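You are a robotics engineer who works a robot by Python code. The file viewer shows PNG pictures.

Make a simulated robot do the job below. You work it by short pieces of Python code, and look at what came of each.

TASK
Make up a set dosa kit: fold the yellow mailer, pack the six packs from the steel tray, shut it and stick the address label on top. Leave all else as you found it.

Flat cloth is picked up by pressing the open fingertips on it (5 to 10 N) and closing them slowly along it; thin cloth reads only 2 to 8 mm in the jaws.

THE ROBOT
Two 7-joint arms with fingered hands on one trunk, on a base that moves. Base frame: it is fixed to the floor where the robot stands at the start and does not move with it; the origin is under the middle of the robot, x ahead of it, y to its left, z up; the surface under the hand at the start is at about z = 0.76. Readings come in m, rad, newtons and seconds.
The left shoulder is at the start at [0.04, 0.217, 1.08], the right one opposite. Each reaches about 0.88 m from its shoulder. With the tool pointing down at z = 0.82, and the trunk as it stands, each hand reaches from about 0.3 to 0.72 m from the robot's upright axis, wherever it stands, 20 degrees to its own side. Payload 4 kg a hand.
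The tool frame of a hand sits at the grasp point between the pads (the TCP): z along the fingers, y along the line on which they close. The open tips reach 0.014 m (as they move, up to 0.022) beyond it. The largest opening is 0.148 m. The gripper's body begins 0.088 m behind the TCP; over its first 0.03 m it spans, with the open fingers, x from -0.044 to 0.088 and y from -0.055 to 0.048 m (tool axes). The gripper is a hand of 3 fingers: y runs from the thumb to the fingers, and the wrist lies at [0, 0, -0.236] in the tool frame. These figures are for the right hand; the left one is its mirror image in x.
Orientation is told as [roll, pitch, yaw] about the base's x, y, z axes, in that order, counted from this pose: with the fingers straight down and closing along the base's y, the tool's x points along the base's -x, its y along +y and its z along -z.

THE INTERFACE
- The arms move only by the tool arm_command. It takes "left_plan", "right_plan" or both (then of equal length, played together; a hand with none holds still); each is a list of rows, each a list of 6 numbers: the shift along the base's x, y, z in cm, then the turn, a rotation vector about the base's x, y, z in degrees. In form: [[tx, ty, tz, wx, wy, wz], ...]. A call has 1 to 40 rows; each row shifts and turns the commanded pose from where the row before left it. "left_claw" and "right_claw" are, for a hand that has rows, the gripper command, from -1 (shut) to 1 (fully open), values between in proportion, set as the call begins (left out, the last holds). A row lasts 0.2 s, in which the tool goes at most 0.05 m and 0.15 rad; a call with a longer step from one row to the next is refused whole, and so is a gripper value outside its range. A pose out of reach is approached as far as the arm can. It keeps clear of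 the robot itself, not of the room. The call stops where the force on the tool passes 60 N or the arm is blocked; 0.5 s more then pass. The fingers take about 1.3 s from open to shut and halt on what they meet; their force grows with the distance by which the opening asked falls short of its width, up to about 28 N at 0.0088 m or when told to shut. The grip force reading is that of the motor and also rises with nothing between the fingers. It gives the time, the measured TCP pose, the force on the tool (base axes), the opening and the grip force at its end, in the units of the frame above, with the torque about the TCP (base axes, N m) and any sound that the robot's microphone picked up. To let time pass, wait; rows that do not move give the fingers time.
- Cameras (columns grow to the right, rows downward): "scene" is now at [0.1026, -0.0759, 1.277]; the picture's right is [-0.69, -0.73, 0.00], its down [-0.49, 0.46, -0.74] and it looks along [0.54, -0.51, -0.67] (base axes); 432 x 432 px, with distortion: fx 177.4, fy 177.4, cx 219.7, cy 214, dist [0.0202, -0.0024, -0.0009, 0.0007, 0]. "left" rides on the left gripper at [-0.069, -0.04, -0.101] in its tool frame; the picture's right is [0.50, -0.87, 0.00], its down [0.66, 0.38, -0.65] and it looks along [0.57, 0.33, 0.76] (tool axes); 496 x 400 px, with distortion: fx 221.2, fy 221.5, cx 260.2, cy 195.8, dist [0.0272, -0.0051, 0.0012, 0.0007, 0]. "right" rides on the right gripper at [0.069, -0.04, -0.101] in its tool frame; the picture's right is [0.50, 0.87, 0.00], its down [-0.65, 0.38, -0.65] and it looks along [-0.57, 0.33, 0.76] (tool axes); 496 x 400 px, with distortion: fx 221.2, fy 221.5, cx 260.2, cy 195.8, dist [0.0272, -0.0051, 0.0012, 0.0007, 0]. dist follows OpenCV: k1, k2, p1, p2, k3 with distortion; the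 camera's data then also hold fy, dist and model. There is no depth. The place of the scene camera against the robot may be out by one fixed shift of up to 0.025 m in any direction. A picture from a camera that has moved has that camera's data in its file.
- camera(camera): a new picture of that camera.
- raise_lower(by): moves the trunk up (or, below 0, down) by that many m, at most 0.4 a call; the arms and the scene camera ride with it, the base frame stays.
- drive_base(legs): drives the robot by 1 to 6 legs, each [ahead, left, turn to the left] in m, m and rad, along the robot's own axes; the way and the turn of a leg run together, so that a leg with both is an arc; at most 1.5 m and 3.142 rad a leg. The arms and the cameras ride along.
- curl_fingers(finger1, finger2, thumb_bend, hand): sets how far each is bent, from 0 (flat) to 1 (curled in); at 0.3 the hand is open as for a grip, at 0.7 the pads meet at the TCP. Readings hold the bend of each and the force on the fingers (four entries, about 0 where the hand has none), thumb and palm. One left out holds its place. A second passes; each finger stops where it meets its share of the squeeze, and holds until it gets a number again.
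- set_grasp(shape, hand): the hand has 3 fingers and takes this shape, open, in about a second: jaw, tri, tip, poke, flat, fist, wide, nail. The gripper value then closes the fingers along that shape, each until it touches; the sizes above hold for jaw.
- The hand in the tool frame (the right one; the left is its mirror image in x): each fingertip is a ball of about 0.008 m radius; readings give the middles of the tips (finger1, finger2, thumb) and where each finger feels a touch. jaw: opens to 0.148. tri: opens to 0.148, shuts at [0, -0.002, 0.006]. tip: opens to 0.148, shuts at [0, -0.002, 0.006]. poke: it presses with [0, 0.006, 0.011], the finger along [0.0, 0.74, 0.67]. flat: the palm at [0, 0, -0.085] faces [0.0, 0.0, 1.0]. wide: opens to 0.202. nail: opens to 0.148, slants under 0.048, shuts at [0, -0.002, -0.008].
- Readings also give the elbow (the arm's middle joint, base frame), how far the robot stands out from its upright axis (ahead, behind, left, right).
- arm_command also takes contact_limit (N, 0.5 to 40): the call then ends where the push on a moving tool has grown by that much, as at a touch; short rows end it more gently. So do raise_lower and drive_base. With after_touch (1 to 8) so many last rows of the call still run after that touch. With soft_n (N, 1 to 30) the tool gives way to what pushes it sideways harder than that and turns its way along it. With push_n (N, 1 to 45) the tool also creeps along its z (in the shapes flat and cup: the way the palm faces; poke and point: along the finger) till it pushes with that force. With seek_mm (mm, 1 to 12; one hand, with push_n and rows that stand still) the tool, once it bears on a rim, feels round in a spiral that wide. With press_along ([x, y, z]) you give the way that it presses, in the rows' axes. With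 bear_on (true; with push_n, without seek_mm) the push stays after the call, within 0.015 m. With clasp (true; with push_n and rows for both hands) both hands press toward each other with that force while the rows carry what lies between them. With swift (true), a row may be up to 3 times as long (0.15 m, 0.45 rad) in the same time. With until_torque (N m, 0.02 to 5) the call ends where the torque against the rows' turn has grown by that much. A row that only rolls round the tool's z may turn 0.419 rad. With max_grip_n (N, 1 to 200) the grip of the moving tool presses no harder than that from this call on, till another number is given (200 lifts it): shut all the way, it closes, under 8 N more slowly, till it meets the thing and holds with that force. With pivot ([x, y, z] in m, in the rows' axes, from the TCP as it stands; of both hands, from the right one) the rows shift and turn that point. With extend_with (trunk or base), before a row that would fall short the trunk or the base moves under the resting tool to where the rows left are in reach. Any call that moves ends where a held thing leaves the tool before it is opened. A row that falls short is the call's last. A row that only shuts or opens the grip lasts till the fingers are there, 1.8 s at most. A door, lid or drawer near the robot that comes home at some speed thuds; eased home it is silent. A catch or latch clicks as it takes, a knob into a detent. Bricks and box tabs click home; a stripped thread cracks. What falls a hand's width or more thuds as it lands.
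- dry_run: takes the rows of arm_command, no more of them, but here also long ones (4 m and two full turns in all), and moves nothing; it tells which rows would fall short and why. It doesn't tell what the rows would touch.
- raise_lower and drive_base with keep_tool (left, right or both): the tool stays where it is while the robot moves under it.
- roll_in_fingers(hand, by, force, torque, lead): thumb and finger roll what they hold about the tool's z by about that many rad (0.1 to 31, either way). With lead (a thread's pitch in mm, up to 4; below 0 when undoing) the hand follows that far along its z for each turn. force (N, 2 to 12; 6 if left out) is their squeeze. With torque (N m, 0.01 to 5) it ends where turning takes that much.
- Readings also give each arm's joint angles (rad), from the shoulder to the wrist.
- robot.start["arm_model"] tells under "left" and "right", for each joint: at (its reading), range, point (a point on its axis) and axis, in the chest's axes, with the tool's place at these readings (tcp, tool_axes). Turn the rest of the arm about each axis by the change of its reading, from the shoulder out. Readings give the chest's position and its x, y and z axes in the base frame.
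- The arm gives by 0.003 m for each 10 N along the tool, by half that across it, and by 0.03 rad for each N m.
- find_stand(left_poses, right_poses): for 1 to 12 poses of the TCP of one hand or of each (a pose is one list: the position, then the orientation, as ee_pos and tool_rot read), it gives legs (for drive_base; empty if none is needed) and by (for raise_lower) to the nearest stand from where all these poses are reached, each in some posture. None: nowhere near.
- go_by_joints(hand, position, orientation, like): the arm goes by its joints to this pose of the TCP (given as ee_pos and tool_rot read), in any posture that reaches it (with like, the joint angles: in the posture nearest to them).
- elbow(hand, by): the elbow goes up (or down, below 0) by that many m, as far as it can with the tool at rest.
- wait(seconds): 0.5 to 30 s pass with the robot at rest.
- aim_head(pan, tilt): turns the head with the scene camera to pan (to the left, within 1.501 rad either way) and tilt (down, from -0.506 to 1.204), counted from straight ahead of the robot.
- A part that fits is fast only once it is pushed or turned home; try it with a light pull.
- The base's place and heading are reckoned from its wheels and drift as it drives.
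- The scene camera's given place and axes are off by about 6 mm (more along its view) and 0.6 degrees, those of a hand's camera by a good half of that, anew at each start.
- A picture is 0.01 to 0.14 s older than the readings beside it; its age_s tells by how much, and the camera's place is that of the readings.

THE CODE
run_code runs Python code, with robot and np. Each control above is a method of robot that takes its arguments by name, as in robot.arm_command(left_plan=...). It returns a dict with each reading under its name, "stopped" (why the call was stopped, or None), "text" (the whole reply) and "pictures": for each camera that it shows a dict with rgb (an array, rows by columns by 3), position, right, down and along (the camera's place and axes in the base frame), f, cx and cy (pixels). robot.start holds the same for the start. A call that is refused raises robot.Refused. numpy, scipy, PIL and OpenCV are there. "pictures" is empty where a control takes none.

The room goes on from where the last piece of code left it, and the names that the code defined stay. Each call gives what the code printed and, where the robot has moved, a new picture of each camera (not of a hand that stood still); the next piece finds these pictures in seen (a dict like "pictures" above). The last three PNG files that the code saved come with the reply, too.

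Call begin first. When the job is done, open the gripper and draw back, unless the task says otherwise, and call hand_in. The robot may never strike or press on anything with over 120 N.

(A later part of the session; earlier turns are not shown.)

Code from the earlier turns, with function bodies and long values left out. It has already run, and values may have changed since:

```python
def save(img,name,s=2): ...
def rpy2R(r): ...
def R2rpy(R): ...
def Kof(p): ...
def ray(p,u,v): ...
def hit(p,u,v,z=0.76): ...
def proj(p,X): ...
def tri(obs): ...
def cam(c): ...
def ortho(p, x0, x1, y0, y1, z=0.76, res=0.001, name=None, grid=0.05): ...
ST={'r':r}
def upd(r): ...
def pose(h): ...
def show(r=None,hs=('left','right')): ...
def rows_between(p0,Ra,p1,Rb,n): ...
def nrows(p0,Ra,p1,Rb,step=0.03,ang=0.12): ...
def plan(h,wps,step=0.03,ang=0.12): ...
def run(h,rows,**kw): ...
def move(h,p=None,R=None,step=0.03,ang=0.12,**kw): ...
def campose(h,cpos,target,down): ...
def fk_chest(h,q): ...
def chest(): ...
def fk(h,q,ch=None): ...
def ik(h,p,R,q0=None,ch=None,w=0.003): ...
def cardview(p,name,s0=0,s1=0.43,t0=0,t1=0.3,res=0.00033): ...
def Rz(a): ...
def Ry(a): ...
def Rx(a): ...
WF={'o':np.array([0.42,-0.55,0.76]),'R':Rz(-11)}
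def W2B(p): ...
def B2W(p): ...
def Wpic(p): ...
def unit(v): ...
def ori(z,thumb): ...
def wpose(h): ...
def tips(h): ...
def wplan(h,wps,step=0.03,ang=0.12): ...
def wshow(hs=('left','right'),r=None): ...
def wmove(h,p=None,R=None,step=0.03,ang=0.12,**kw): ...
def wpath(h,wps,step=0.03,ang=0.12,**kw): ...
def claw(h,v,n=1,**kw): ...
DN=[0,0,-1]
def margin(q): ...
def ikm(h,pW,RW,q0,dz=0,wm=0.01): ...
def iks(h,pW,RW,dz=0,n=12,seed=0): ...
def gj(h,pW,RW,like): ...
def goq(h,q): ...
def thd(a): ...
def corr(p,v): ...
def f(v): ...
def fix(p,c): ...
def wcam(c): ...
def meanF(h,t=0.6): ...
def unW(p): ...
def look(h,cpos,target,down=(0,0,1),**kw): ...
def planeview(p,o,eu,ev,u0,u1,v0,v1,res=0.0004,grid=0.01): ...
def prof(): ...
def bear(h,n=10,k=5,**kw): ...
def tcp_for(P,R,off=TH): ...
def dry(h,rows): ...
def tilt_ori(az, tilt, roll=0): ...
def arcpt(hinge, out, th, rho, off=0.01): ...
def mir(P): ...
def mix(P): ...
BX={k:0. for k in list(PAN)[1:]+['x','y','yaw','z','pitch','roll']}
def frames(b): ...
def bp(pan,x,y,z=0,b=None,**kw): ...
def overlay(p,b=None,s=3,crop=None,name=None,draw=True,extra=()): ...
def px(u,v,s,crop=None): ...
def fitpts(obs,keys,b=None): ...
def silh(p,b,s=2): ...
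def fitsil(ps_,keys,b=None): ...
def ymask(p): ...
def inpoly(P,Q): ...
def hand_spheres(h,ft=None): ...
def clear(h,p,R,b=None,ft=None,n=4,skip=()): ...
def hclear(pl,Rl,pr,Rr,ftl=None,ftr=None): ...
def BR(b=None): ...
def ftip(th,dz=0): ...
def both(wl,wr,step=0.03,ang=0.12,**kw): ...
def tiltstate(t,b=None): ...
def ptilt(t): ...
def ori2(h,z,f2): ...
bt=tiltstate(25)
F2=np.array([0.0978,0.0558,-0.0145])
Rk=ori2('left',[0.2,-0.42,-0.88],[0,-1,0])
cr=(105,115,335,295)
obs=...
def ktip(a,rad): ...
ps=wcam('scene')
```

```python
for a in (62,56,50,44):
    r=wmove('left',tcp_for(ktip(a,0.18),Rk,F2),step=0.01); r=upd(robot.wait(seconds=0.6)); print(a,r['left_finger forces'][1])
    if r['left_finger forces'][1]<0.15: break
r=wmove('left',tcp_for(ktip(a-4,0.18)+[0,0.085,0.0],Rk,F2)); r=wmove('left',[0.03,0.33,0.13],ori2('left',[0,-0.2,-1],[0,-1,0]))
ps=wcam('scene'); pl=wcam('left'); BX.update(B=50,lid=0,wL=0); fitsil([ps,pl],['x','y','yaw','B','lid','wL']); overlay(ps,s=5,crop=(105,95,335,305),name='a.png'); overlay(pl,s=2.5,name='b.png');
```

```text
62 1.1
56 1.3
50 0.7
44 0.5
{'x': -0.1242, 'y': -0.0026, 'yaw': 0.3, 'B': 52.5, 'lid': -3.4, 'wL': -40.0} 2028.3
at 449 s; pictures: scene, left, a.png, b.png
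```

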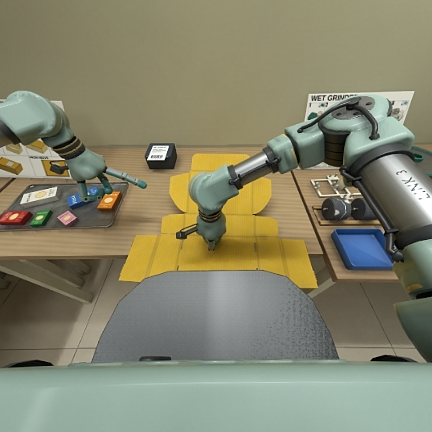

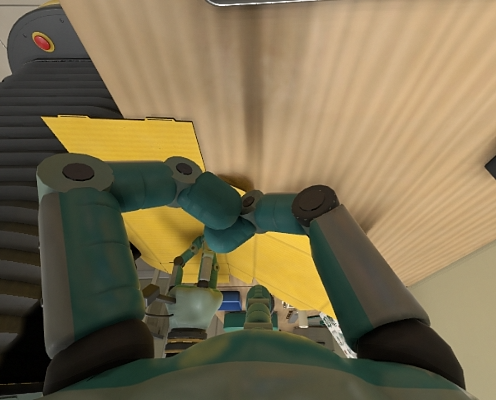

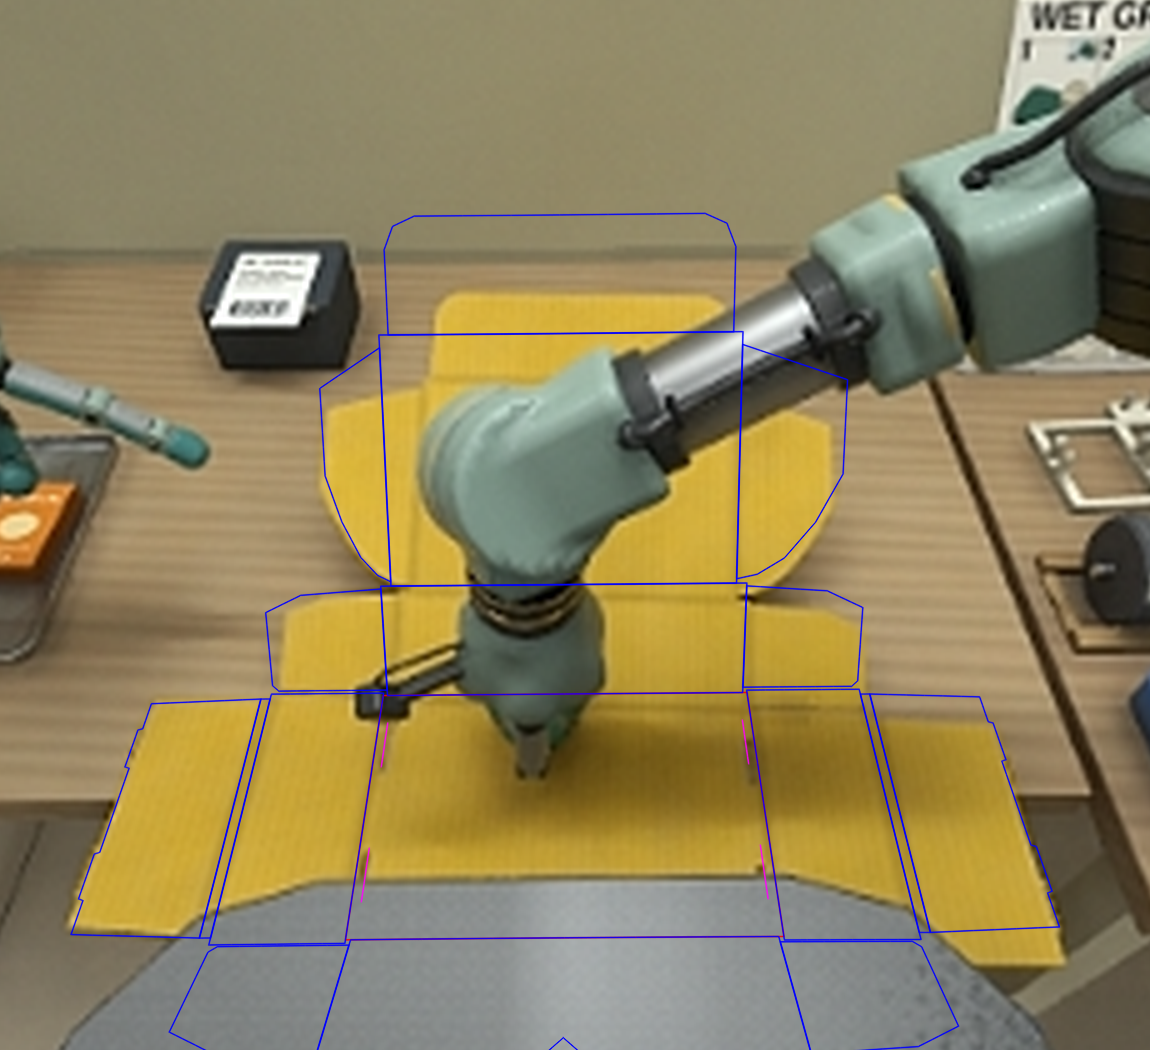

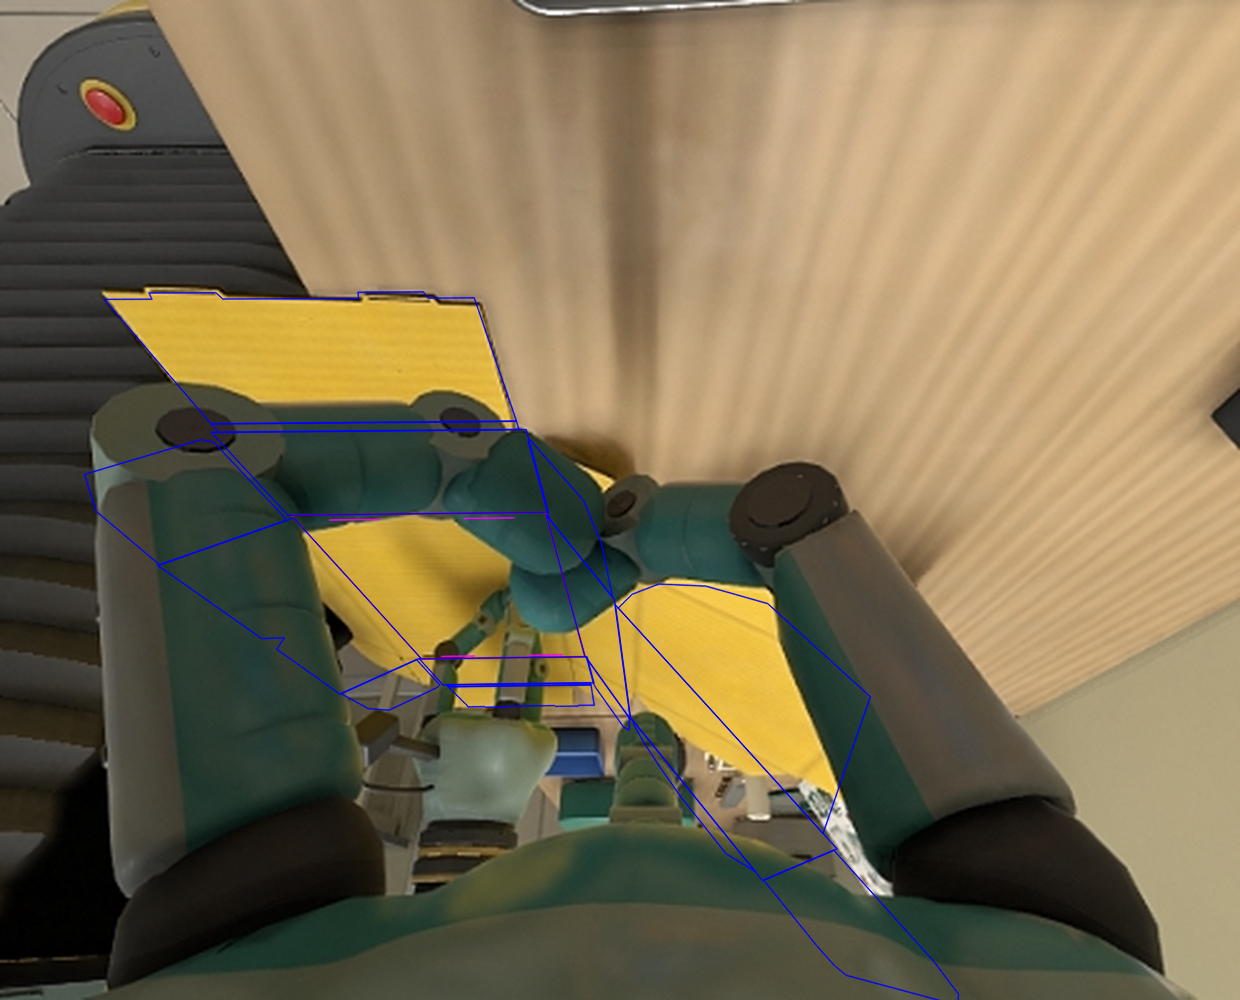

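```python
BX.update(x=-0.134,y=-0.003,yaw=-2.7,B=29,lid=-1,wL=0); fitsil([ps,pl],['x','y','yaw','B'])
r=upd(robot.set_grasp(hand='left',shape='poke'))
r=wmove('right',wpose('right')[0]+[0,0,0.02],step=0.005)
Ph=bp('base',0.045,0.165)
r=wmove('right',Ph+[0,0,0.035],ori(DN,thd(-100))); r=wmove('right',Ph+[0,0,0.0185]); r=bear('right',22); wshow(['right'])
Rl=tilt_ori(-90,20)
def itip(sg,th,rho=0.069,xb=-0.04,off=0.010): return np.array([BX['x'],BX['y'],0])+BR()@arcpt([xb,sg*0.21,0.001],[0,sg,0],th,rho,off)
P0=itip(1,0,0.105,off=0.014); print(P0)
for th in (0,30,60):
    b=dict(BX,sL=th/2,IL=th/2); print(clear('left',tcp_for(itip(1,th),Rl),Rl,b),clear('right',*wpose('right'),b),hclear(tcp_for(itip(1,th),Rl),Rl,*wpose('right')))
rows=wplan('left',[(tcp_for(P0+[0.02,0.01,0.1],Rl),Rl),(tcp_for(P0+[0,0.0,0.04],Rl),Rl),(tcp_for(P0,Rl),Rl)]); dry('left',rows)
```

```text
{'x': -0.1346, 'y': -0.0032, 'yaw': -2.1, 'B': 30.2} 1415.8
right W [-82.7 161.4  16.4] z [ 0.  0. -1.] th [-0.18 -0.98 -0.  ] F [ 0.4 -1.5 23. ] w 0.0 ff [0.0, 0.1, 0.1, 0.0, 0.0] q [1.48, -0.21, -1.8, 1.42, 1.98, -1.61, 0.74]
   left_mean force : [0.25, -0.14, 0.01]
   right_mean force : [-1.16, -0.91, 15.45]
   right_still pressing with : 22
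   right joints allow a turn about the tool's z of : [2.618, -3.84]
[-0.16306315  0.31302302 -0.013     ]
thm-IL:-7 thT-IL:2 f1T-IL:19 f2T-IL:20 f1T-SL:0 f2T-SL:1 f1T-table:2 thT-SL:2 (56, 'f2p', 'f1p')
thm-IL:1 thT-IL:2 f1T-IL:14 f2T-IL:16 f1T-SL:0 f2T-SL:1 f1T-table:2 thT-SL:2 (52, 'f2p', 'f1p')
thT-IL:2 thm-IL:4 f1T-IL:13 f2T-IL:15 f1T-SL:0 f2T-SL:1 f1T-table:2 thT-SL:2 (24, 'f2p', 'palm')
14 every row is in reach
at 457 s; pictures: scene, right, left
```

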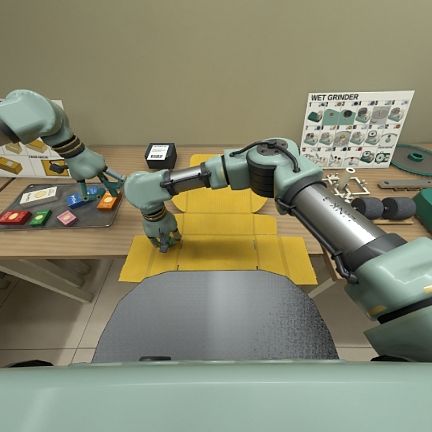

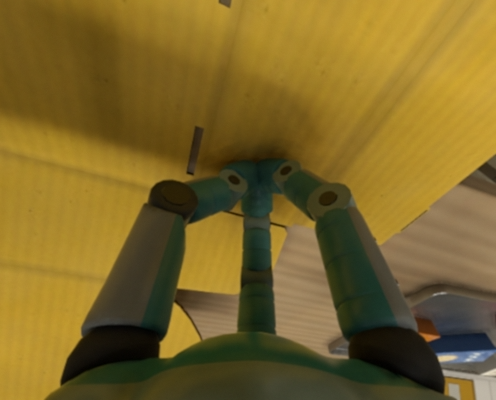

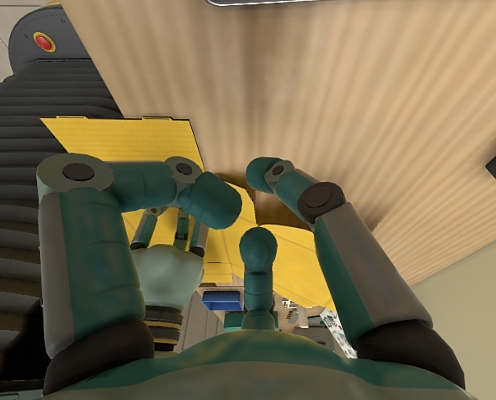

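```python
r=run('left',rows); wshow(['left'])
r=wmove('left',tcp_for(itip(1,0,0.072,off=0.014),Rl),step=0.006,contact_limit=5); wshow(['left'])
for ths in ((6,12,20),(28,35),(42,50),(57,64)):
    r=wpath('left',[(tcp_for(itip(1,t),Rl),Rl) for t in ths],step=0.01); print(ths[-1],meanF('left').round(2),ST['r']['left_finger forces'][4])
wshow()
a=cam('left')['rgb']
for t in (55,46,38,30,22):
    r=wmove('left',tcp_for(itip(1,t),Rl),step=0.01); print(t,meanF('left').round(2),ST['r']['left_finger forces'][4])
r=wmove('left',tcp_for(itip(1,18,0.11),Rl)); r=wmove('left',tcp_for(itip(1,18,0.11)+[0,0,0.07],Rl))
BX.update(sL=20,IL=15); ps=wcam('scene'); pl=wcam('left'); overlay(ps,s=5,crop=(105,125,335,305),name='a.png'); overlay(pl,s=2.5,name='b.png');
```

```text
left W [-163.6  314.4   -9.1] z [-0.   -0.34 -0.94] th [ 0.    0.94 -0.34] F [ 0.4 -0.  -0.6] w 0.0 ff [0.1, 0.1, 0.1, 0.1, 0.0] q [1.27, 1.38, -1.76, 2.15, 1.82, -1.13, -0.56]
   right_still pressing with : 22
   left joints allow a turn about the tool's z of : [2.443, -3.491]
left W [-163.   283.8   -8.1] z [-0.   -0.34 -0.94] th [ 0.    0.94 -0.34] F [ 0.3  0.2 -0.5] w 0.0 ff [0.0, 0.0, 0.0, 0.0, 0.0] q [1.33, 1.32, -1.84, 2.22, 1.74, -1.11, -0.42]
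   right_still pressing with : 22
   left joints allow a turn about the tool's z of : [2.443, -3.316]
20 [ 0.52  0.25 -0.99] 1.2
35 [-0.44  0.68 -1.93] 1.7
50 [-1.42  1.04 -2.08] 2.1
64 [ 0.69  0.93 -1.57] 1.9
left W [-165.   250.5   64.3] z [-0.   -0.34 -0.94] th [-0.    0.94 -0.34] F [ 0.5  1.1 -2.5] w 0.0 ff [0.0, 0.0, 0.0, 0.1, 1.9] q [1.49, 1.29, -1.76, 2.36, 1.9, -1.29, -0.19]
right W [-82.8 161.4  16.4] z [ 0.01  0.   -1.  ] th [-0.18 -0.98 -0.  ] F [-0.3 -2.  21.1] w 0.0 ff [0.1, 0.0, 0.1, 0.0, 0.0] q [1.47, -0.21, -1.8, 1.42, 1.98, -1.61, 0.74]
   left_mean force : [0.86, 0.78, -1.57]
   left_touch : [None, None, [0.0001, 0.0054, 0.005]]
   right_mean force : [-0.52, -1.18, 21.72]
   right_still pressing with : 22
55 [-0.39  0.88 -0.5 ] 1.1
46 [ 0.18  0.09 -0.64] 0.6
38 [ 0.23 -0.08 -0.69] 0.7
30 [-0.09  0.44  0.18] 0.3
22 [-0.03 -0.28 -0.27] 0.0
at 479 s; pictures: scene, left, a.png, b.png
```

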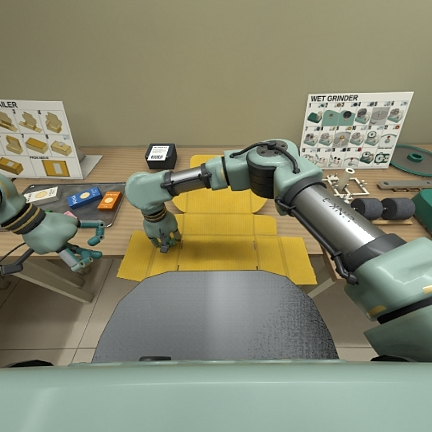

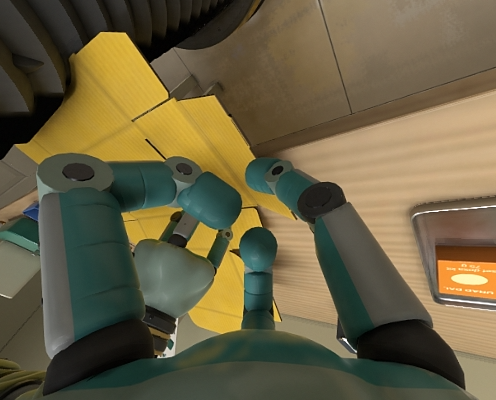

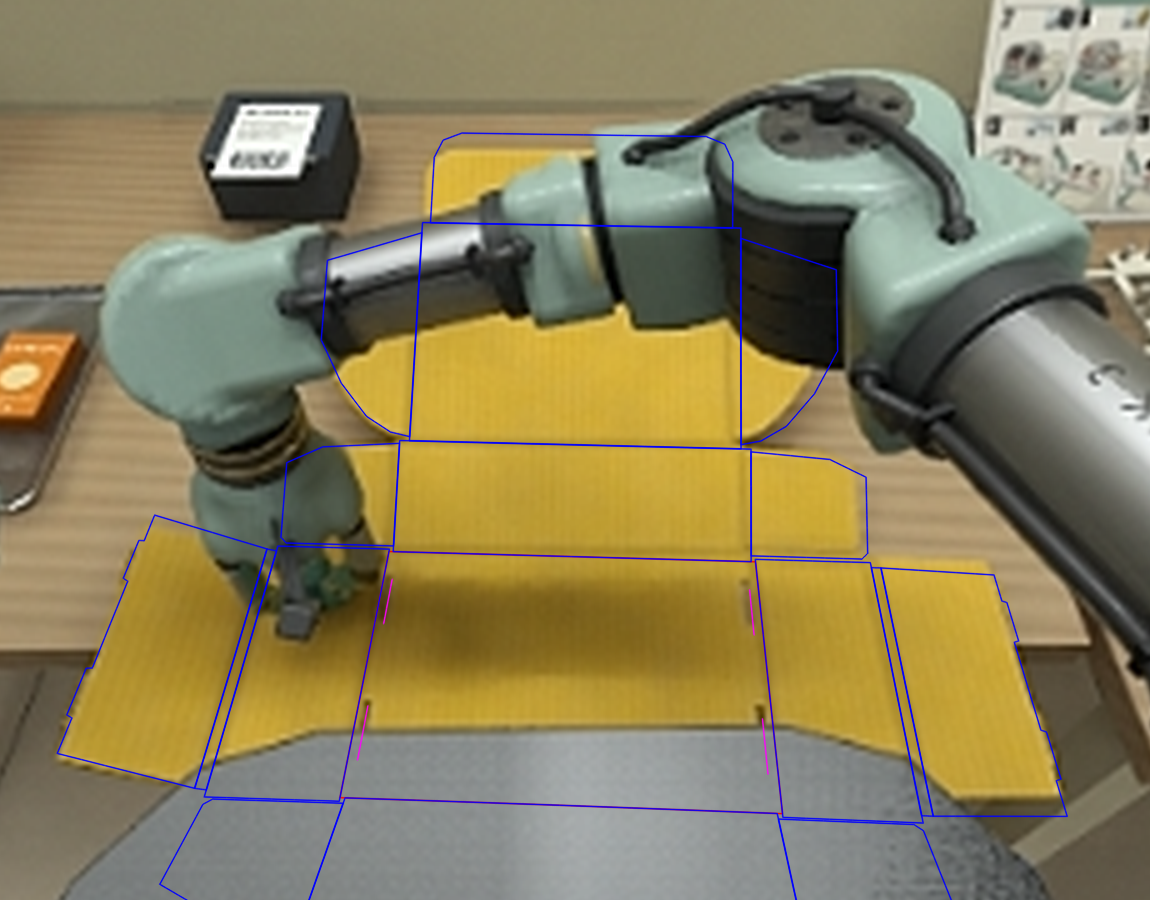

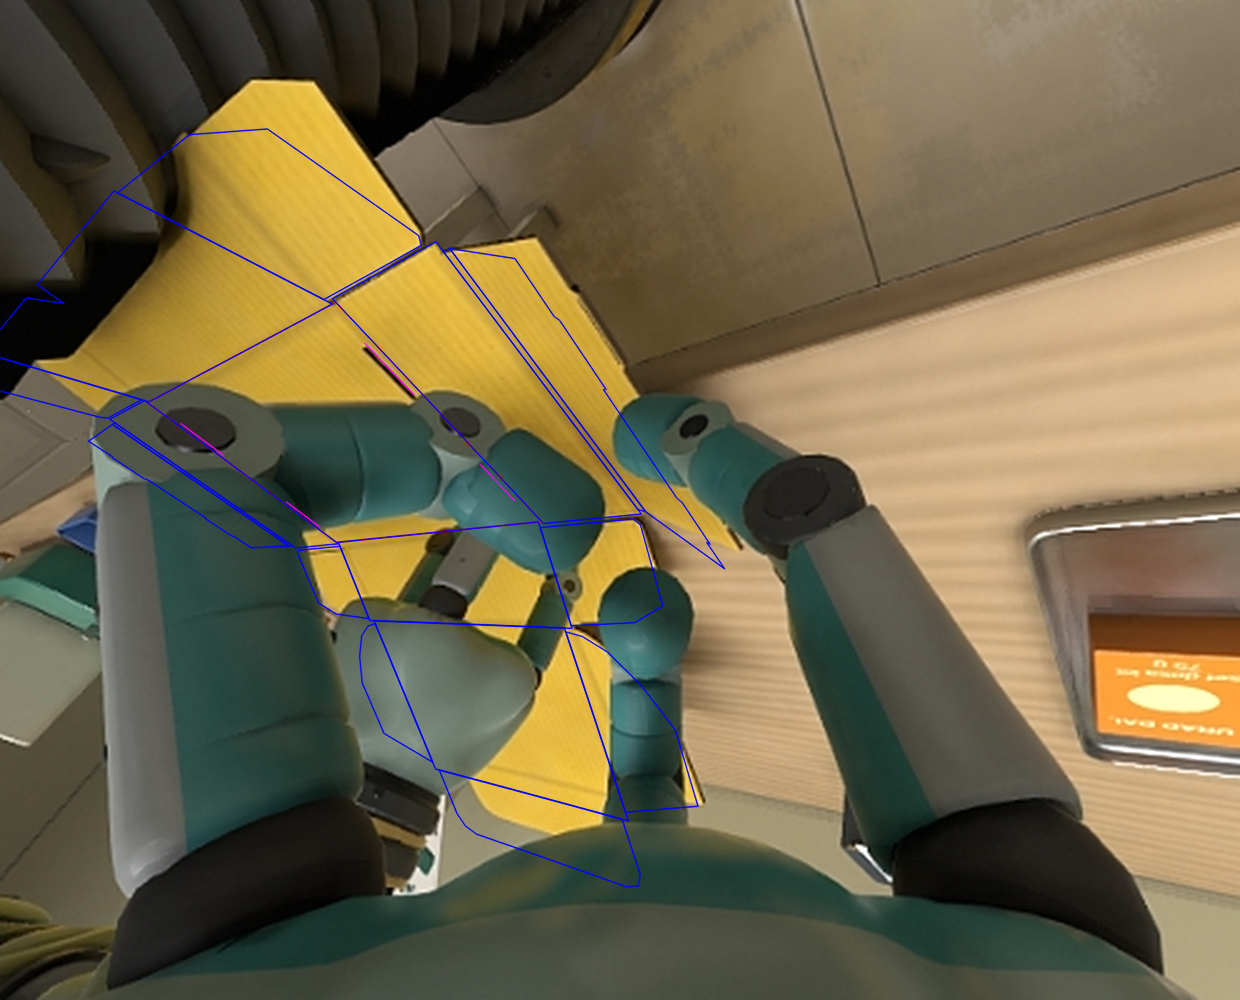

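```python
BX.update(sL=13,IL=13,F=12,B=26,yaw=-1.5); 
r=upd(robot.set_grasp(hand='left',shape='jaw')); r=wmove('left',[-0.08,0.33,0.15],ori(DN,thd(90)),left_claw=-1)
r=wmove('right',wpose('right')[0]+[0,0,0.03],step=0.006); r=wmove('right',[-0.09,0.1,0.11]); r=wmove('right',[-0.12,-0.27,0.14],ori(DN,thd(-60)))
r=upd(robot.set_grasp(hand='right',shape='poke'))
ps=wcam('scene'); pl=wcam('left'); pr=wcam('right'); fitsil([ps,pl,pr],['x','y','yaw','B','F','IL'])
overlay(ps,s=5,crop=(105,125,335,305),name='a.png'); overlay(pr,s=2.5,name='b.png'); ortho(ps,-0.25,0.2,-0.6,0.0,z=0.0,res=0.0007,name='c.png');
```

```text
{'x': -0.1311, 'y': -0.0012, 'yaw': -0.7, 'B': 26.6, 'F': -1.6, 'IL': 16.3} 1453.7
at 490 s; pictures: scene, right, left, a.png, b.png, c.png
```

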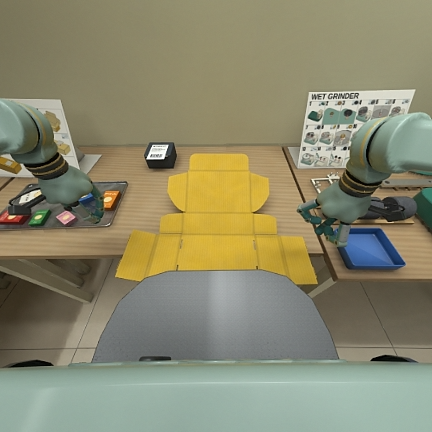

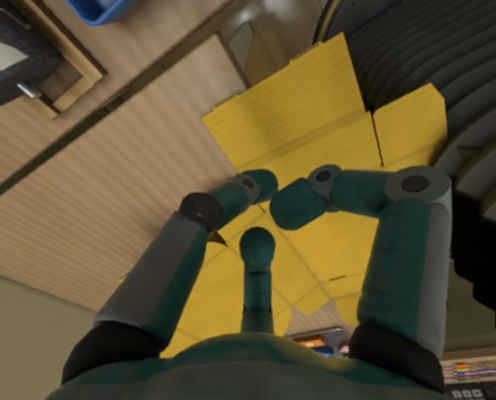

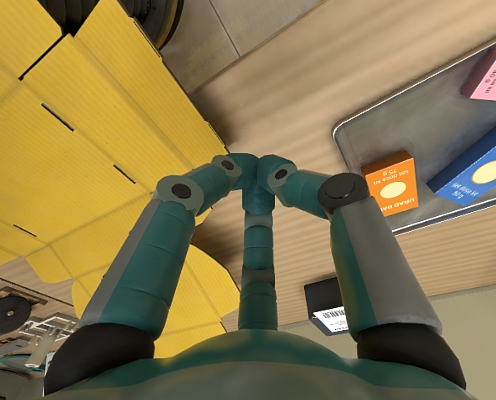

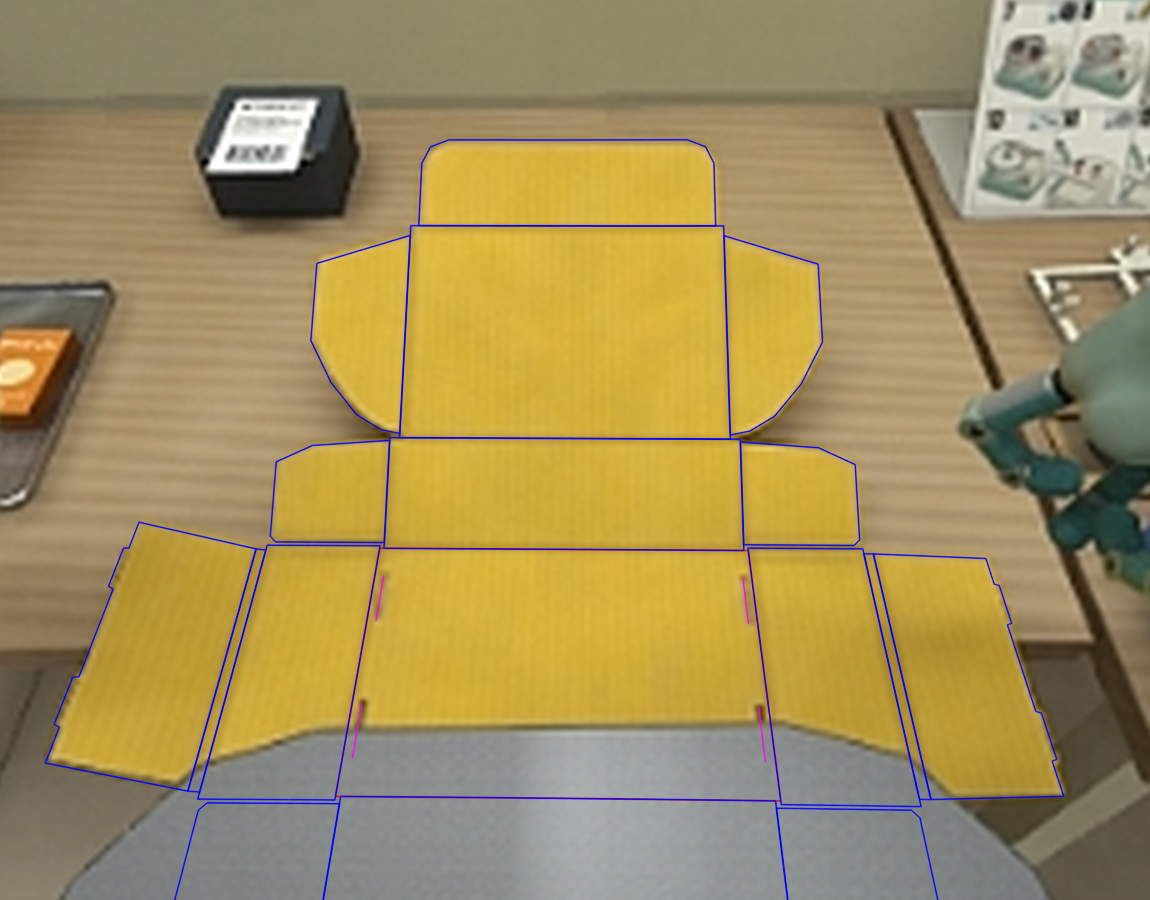

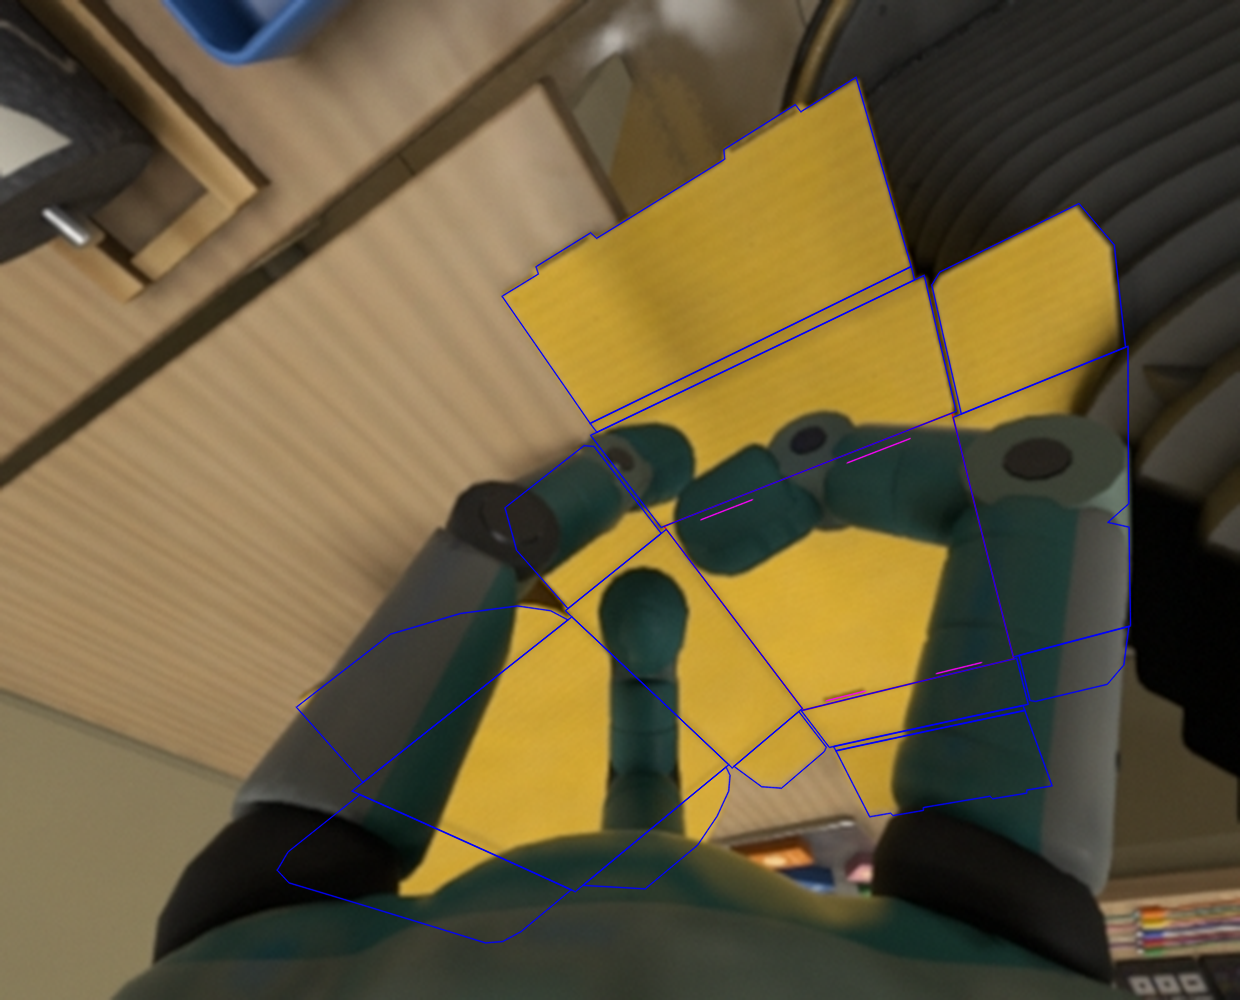

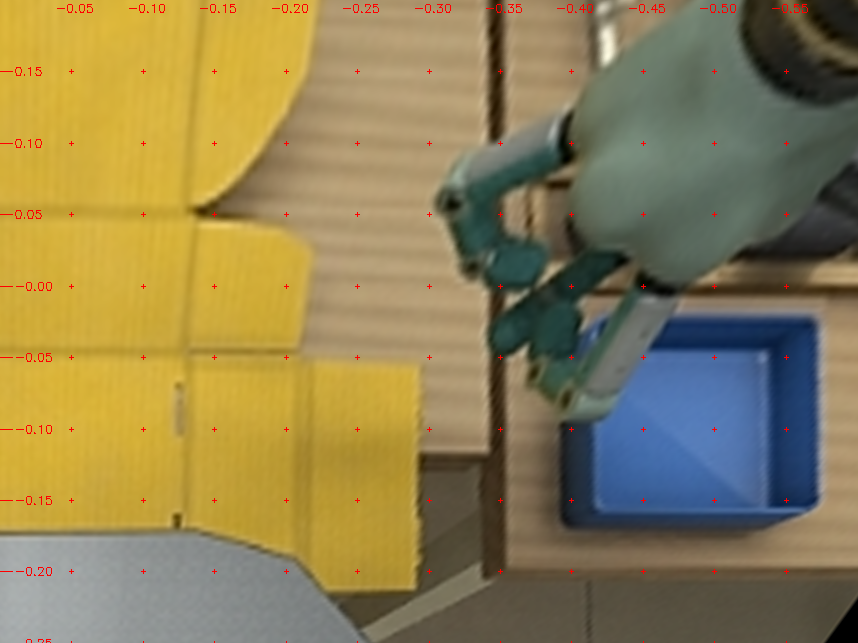

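```python
Rr_=tilt_ori(62,20)
P0=itip(-1,0,0.098,xb=-0.062,off=0.013); print(P0)
rows=wplan('right',[(tcp_for(P0+[0.01,0.0,0.11],Rr_),Rr_),(tcp_for(P0+[0,0.0,0.04],Rr_),Rr_)]); 
if dry('right',rows):
    r=run('right',rows); wshow(['right'])
    Ph=bp('base',0.045,-0.165)
    r=wpath('left',[([-0.09,0.1,0.11],None),(Ph+[0,0,0.09],ori(DN,thd(100))),(Ph+[0,0,0.0185],None)]); r=bear('left',22); wshow(['left'])
    print(hclear(tcp_for(itip(-1,64,xb=-0.05),Rr_),Rr_,*wpose('left'),ST['r']['right_fingertips'],ST['r']['left_fingertips']),hclear(*wpose('left'),tcp_for(itip(-1,64,xb=-0.05),Rr_),Rr_))
    r=wmove('right',tcp_for(P0,Rr_),step=0.008,contact_limit=4); wshow(['right'])
```

```text
[-0.19691388 -0.3084589  -0.012     ]
12 every row is in reach
right W [-199.8 -311.4   31.9] z [ 0.16  0.3  -0.94] th [-0.44 -0.83 -0.34] F [ 0.4  0.8 -0.5] w 0.0 ff [0.1, 0.0, 0.0, 0.1, 0.0] q [1.3, 1.57, -1.75, 2.49, 1.54, -1.11, 0.18]
   right joints allow a turn about the tool's z of : [2.793, -3.142]
left W [ -87.8 -167.7   16.6] z [ 0.  0. -1.] th [-0.17  0.99  0.  ] F [-1.6  2.  23. ] w 0.0 ff [0.0, 0.0, 0.1, 0.0, 0.1] q [1.53, -0.23, -1.86, 1.44, 2.01, -1.54, 0.72]
   left_mean force : [-0.2, 1.22, 14.1]
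   left_still pressing with : 22
   right_mean force : [0.22, -0.14, -0.07]
   left joints allow a turn about the tool's z of : [4.014, -2.618]
(54, 'f1p', 'palm') (47, 'palm', 'f2p')
right W [-197.3 -309.5   -8.5] z [ 0.16  0.31 -0.94] th [-0.44 -0.83 -0.34] F [-0.4 -0.2  0.3] w 0.0 ff [0.1, 0.0, 0.0, 0.1, 0.0] q [1.2, 1.51, -1.81, 2.42, 1.36, -1.0, 0.2]
   left_still pressing with : 22
   right joints allow a turn about the tool's z of : [2.793, -3.142]
at 503 s; pictures: scene, right, left
```

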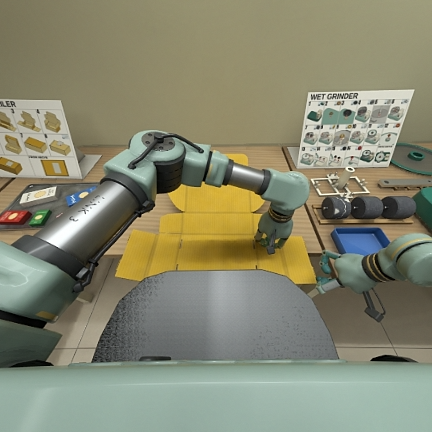

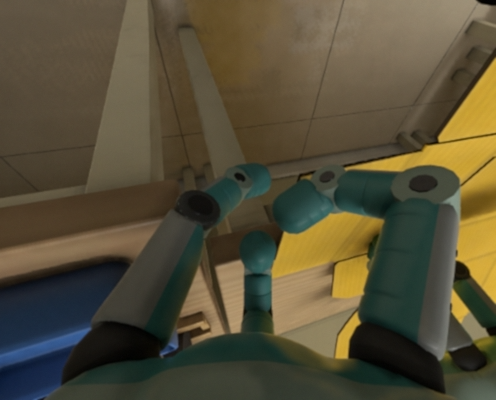

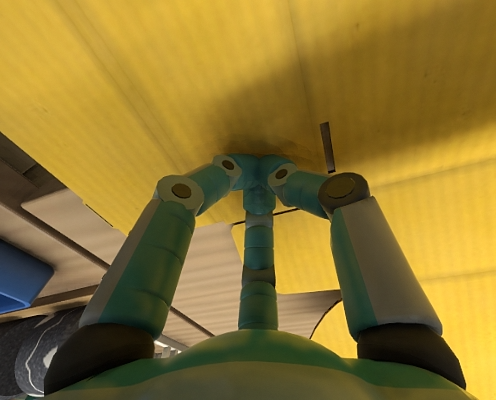

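```python
r=wmove('right',tcp_for(itip(-1,0,0.072,xb=-0.045,off=0.014),Rr_),step=0.006,contact_limit=5); wshow(['right'])
for ths in ((6,12,20),(28,35),(42,50),(57,64)):
    r=wpath('right',[(tcp_for(itip(-1,t,xb=-0.04),Rr_),Rr_) for t in ths],step=0.01); print(ths[-1],meanF('right').round(2),ST['r']['right_finger forces'][4])
wshow()
r=wpath('right',[(tcp_for(itip(-1,t,xb=-0.04),Rr_),Rr_) for t in (50,38,25)],step=0.01)
r=wmove('right',tcp_for(itip(-1,22,0.105,xb=-0.04),Rr_)); r=wmove('right',tcp_for(itip(-1,22,0.105,xb=0.0)+[0,0,0.07],Rr_)); wshow(['right'])
r=wmove('left',wpose('left')[0]+[0,0,0.03],step=0.006); r=wmove('left',[-0.09,-0.1,0.1]);r=wmove('left',[-0.09,0.15,0.12],ori(DN,thd(90)))
BX.update(sR=13,IR=16); ps=wcam('scene'); pl=wcam('left'); pr=wcam('right'); fitsil([ps,pl,pr],['x','y','yaw','B','F','IR'])
overlay(ps,s=5,crop=(105,125,335,305),name='a.png');
```

```text
right W [-181.9 -284.4   -8.8] z [ 0.16  0.3  -0.94] th [-0.44 -0.83 -0.34] F [-1.1  0.7 -0.4] w 0.0 ff [0.0, 0.0, 0.1, 0.0, 0.1] q [1.2, 1.41, -1.79, 2.43, 1.34, -1.05, 0.32]
   left_still pressing with : 22
   right joints allow a turn about the tool's z of : [2.618, -3.316]
20 [-0.07  0.35 -1.45] 1.1
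35 [ 0.23 -0.1  -1.84] 1.8
50 [-1.   -0.84 -1.88] 2.1
64 [-1.03 -0.77 -1.52] 1.7
left W [ -87.7 -167.7   16.6] z [ 0.  0. -1.] th [-0.17  0.99  0.  ] F [-1.3  0.5 21.8] w 0.0 ff [0.0, 0.1, 0.0, 0.0, 0.0] q [1.54, -0.23, -1.85, 1.44, 2.02, -1.54, 0.73]
right W [-173.4 -267.1   53.2] z [ 0.16  0.31 -0.94] th [-0.44 -0.83 -0.35] F [-1.4 -1.3 -0.7] w 0.0 ff [0.0, 0.0, 0.0, 0.0, 1.7] q [1.48, 1.39, -1.82, 2.52, 1.58, -1.22, 0.44]
   left_mean force : [-0.58, 1.48, 21.93]
   left_still pressing with : 22
   right_mean force : [-1.16, -0.55, -1.52]
   right_touch : [None, None, [0.0018, 0.006, 0.0032]]
right W [-135.7 -314.1  104.5] z [ 0.15  0.31 -0.94] th [-0.44 -0.83 -0.34] F [ 0.6  0.5 -0.8] w 0.0 ff [0.1, 0.0, 0.0, 0.1, 0.0] q [1.58, 1.47, -1.66, 2.35, 1.98, -1.38, 0.18]
   left_still pressing with : 22
   right joints allow a turn about the tool's z of : [2.793, -3.142]
{'x': -0.1308, 'y': -0.0022, 'yaw': -0.8, 'B': 26.8, 'F': -1.6, 'IR': 2.2} 1752.8
at 521 s; pictures: scene, right, left, a.png
```

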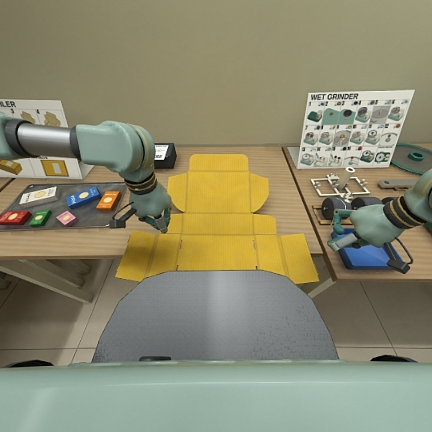

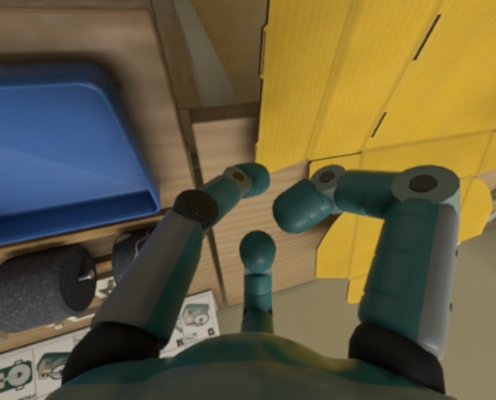

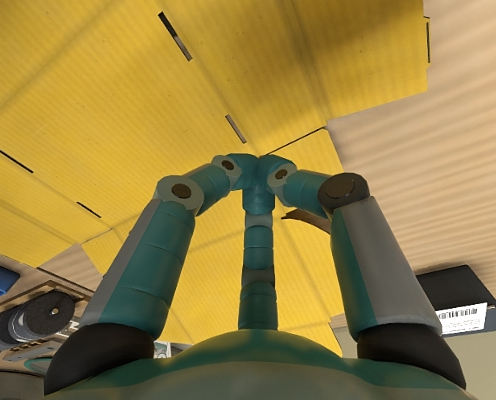

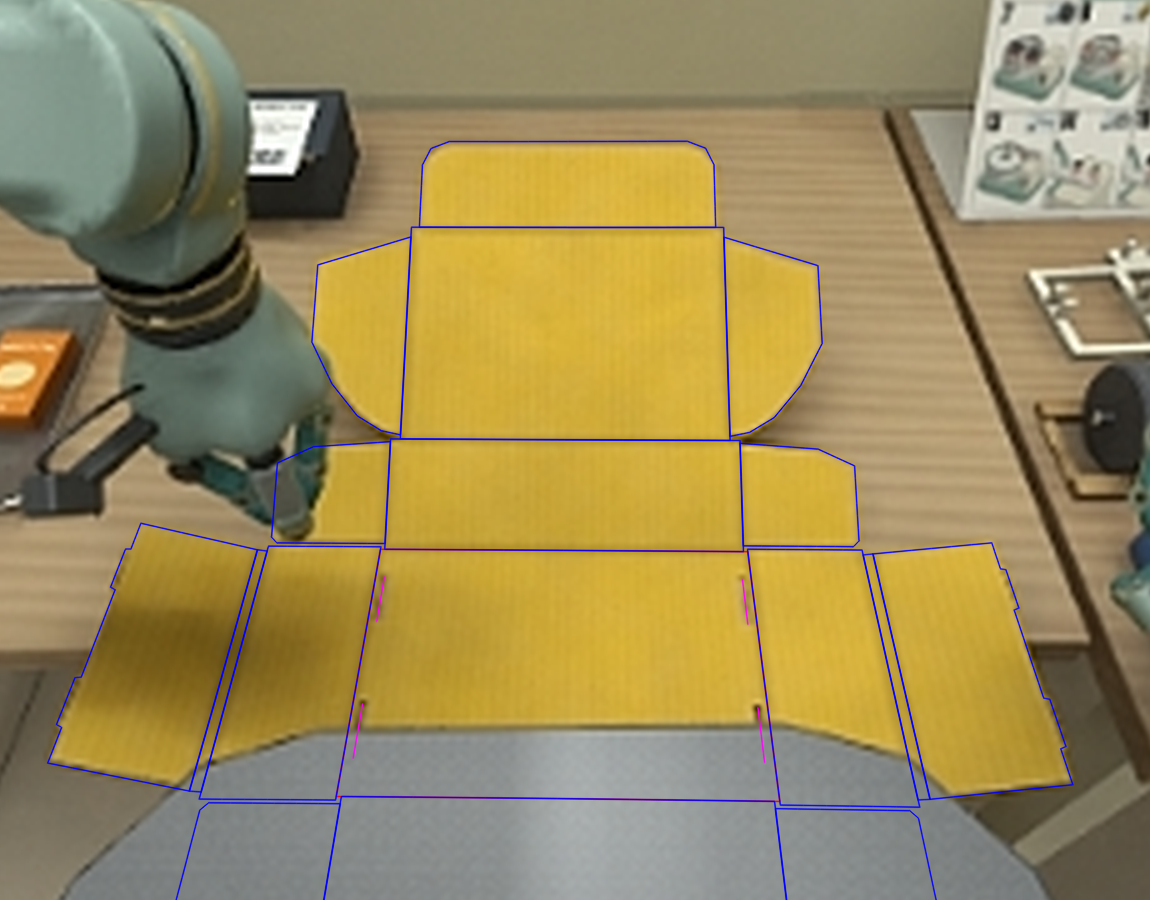

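```python
r=wmove('right',[-0.03,-0.27,0.17],ori(DN,thd(-90)))
Rq=ori(DN,thd(179.9))
r=wmove('left',bp('base',0.035,0,0.06),Rq,left_claw=0.3); r=claw('left',0.3,3)
r=wmove('left',bp('base',0.035,0,0.0195),step=0.008); wshow(['left']); print(tips('left'))
r=wmove('left',bp('base',0.035,0,0.0195)+[0.06,0,0],step=0.005); wshow(['left'])
BX.update(x=-0.085); ps=wcam('scene'); fitsil([ps,wcam('right')],['x','y','yaw','B']); overlay(ps,s=5,crop=(105,125,335,305),name='a.png');
```

```text
left W [-95.8  -1.7  21.2] z [-0.  0. -1.] th [-1. -0.  0.] F [-0.4  0.9  0.4] w 0.0953 ff [0.0, 0.0, 0.0, 0.0, 0.1] q [1.71, 0.15, -2.06, 1.95, 1.88, -1.28, 2.12]
   left joints allow a turn about the tool's z of : [5.411, -1.222]
[[-0.06777646 -0.04966217  0.01540408]
 [-0.06804782  0.0470383   0.01548779]
 [-0.15256107 -0.00201158  0.01551248]]
left W [-37.5  -1.9  21.5] z [-0.    0.01 -1.  ] th [-1. -0.  0.] F [-1.5  0.1  3. ] w 0.0971 ff [1.3, 1.7, 0.0, 0.0, 0.4] q [1.68, 0.16, -2.04, 1.73, 1.98, -1.32, 1.9]
   left_touch : [[-0.0482, 0.0326, 0.0147], [0.0478, 0.033, 0.0144], [-0.0053, -0.061, 0.014]]
   left joints allow a turn about the tool's z of : [5.236, -1.571]
{'x': -0.0943, 'y': -0.006, 'yaw': 2.0, 'B': 17.3} 1178.8
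at 531 s; pictures: scene, right, left, a.png
```

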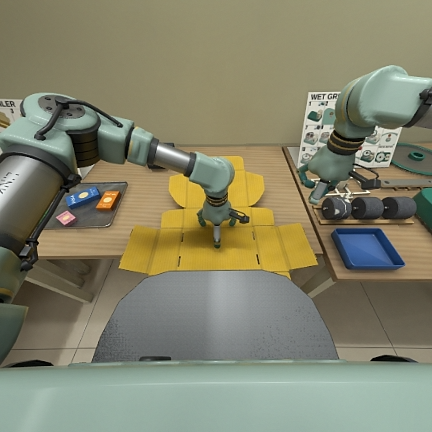

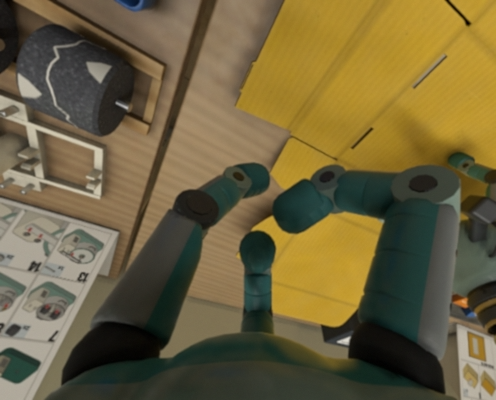

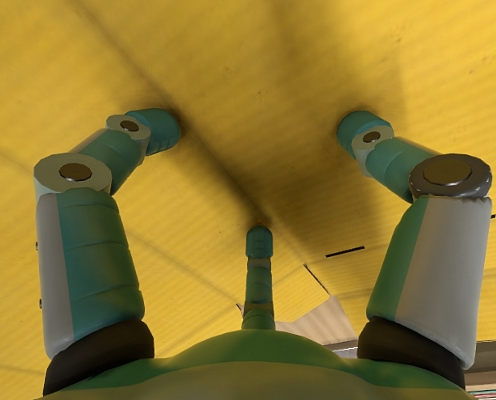

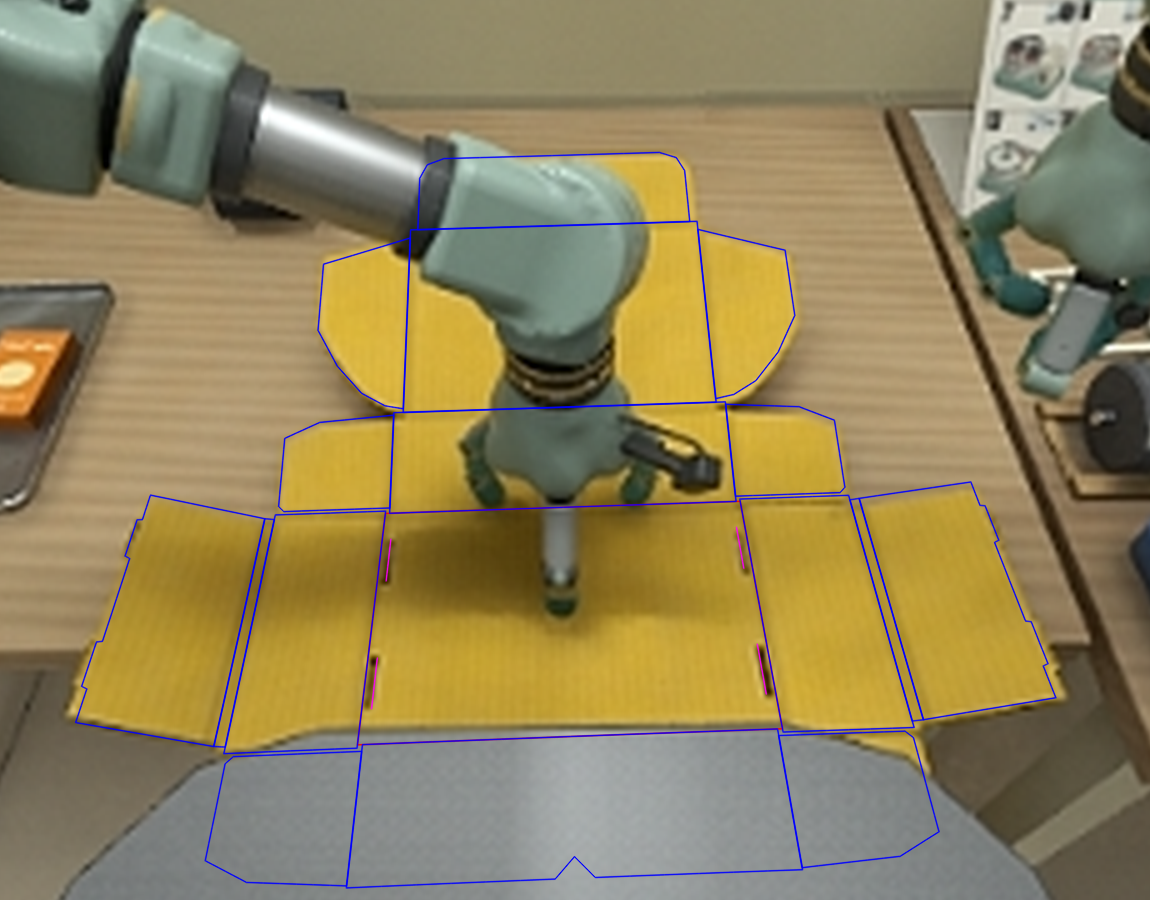

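```python
r=wmove('left',[0.05,-0.002,0.0215],step=0.005); wshow(['left'])
r=wmove('left',[0.035,0.0,0.05]); r=wmove('left',[-0.02,0.1,0.13],ori(DN,thd(120))); r=wmove('left',[-0.02,0.25,0.15],ori(DN,thd(60)))
BX.update(x=-0.01,B=24); ps=wcam('scene'); pl=wcam('left'); pr=wcam('right'); fitsil([ps,pl,pr],['x','y','yaw','B','F']); overlay(ps,s=5,crop=(105,125,335,305),name='a.png');overlay(pl,s=2.5,name='b.png');
```

```text
left W [52.1 -2.9 21.5] z [-0.  0. -1.] th [-1. -0.  0.] F [-1.   0.2  5.1] w 0.0971 ff [2.8, 0.3, 0.1, 0.0, 0.9] q [1.61, 0.11, -1.97, 1.33, 2.12, -1.42, 1.58]
   left_touch : [[-0.0485, 0.0325, 0.0145], None, [-0.0037, -0.0605, 0.0139]]
   left joints allow a turn about the tool's z of : [4.887, -1.745]
{'x': -0.017, 'y': -0.0054, 'yaw': 1.5, 'B': 24.8, 'F': 2.7} 2427.5
at 542 s; pictures: scene, left, a.png, b.png
```

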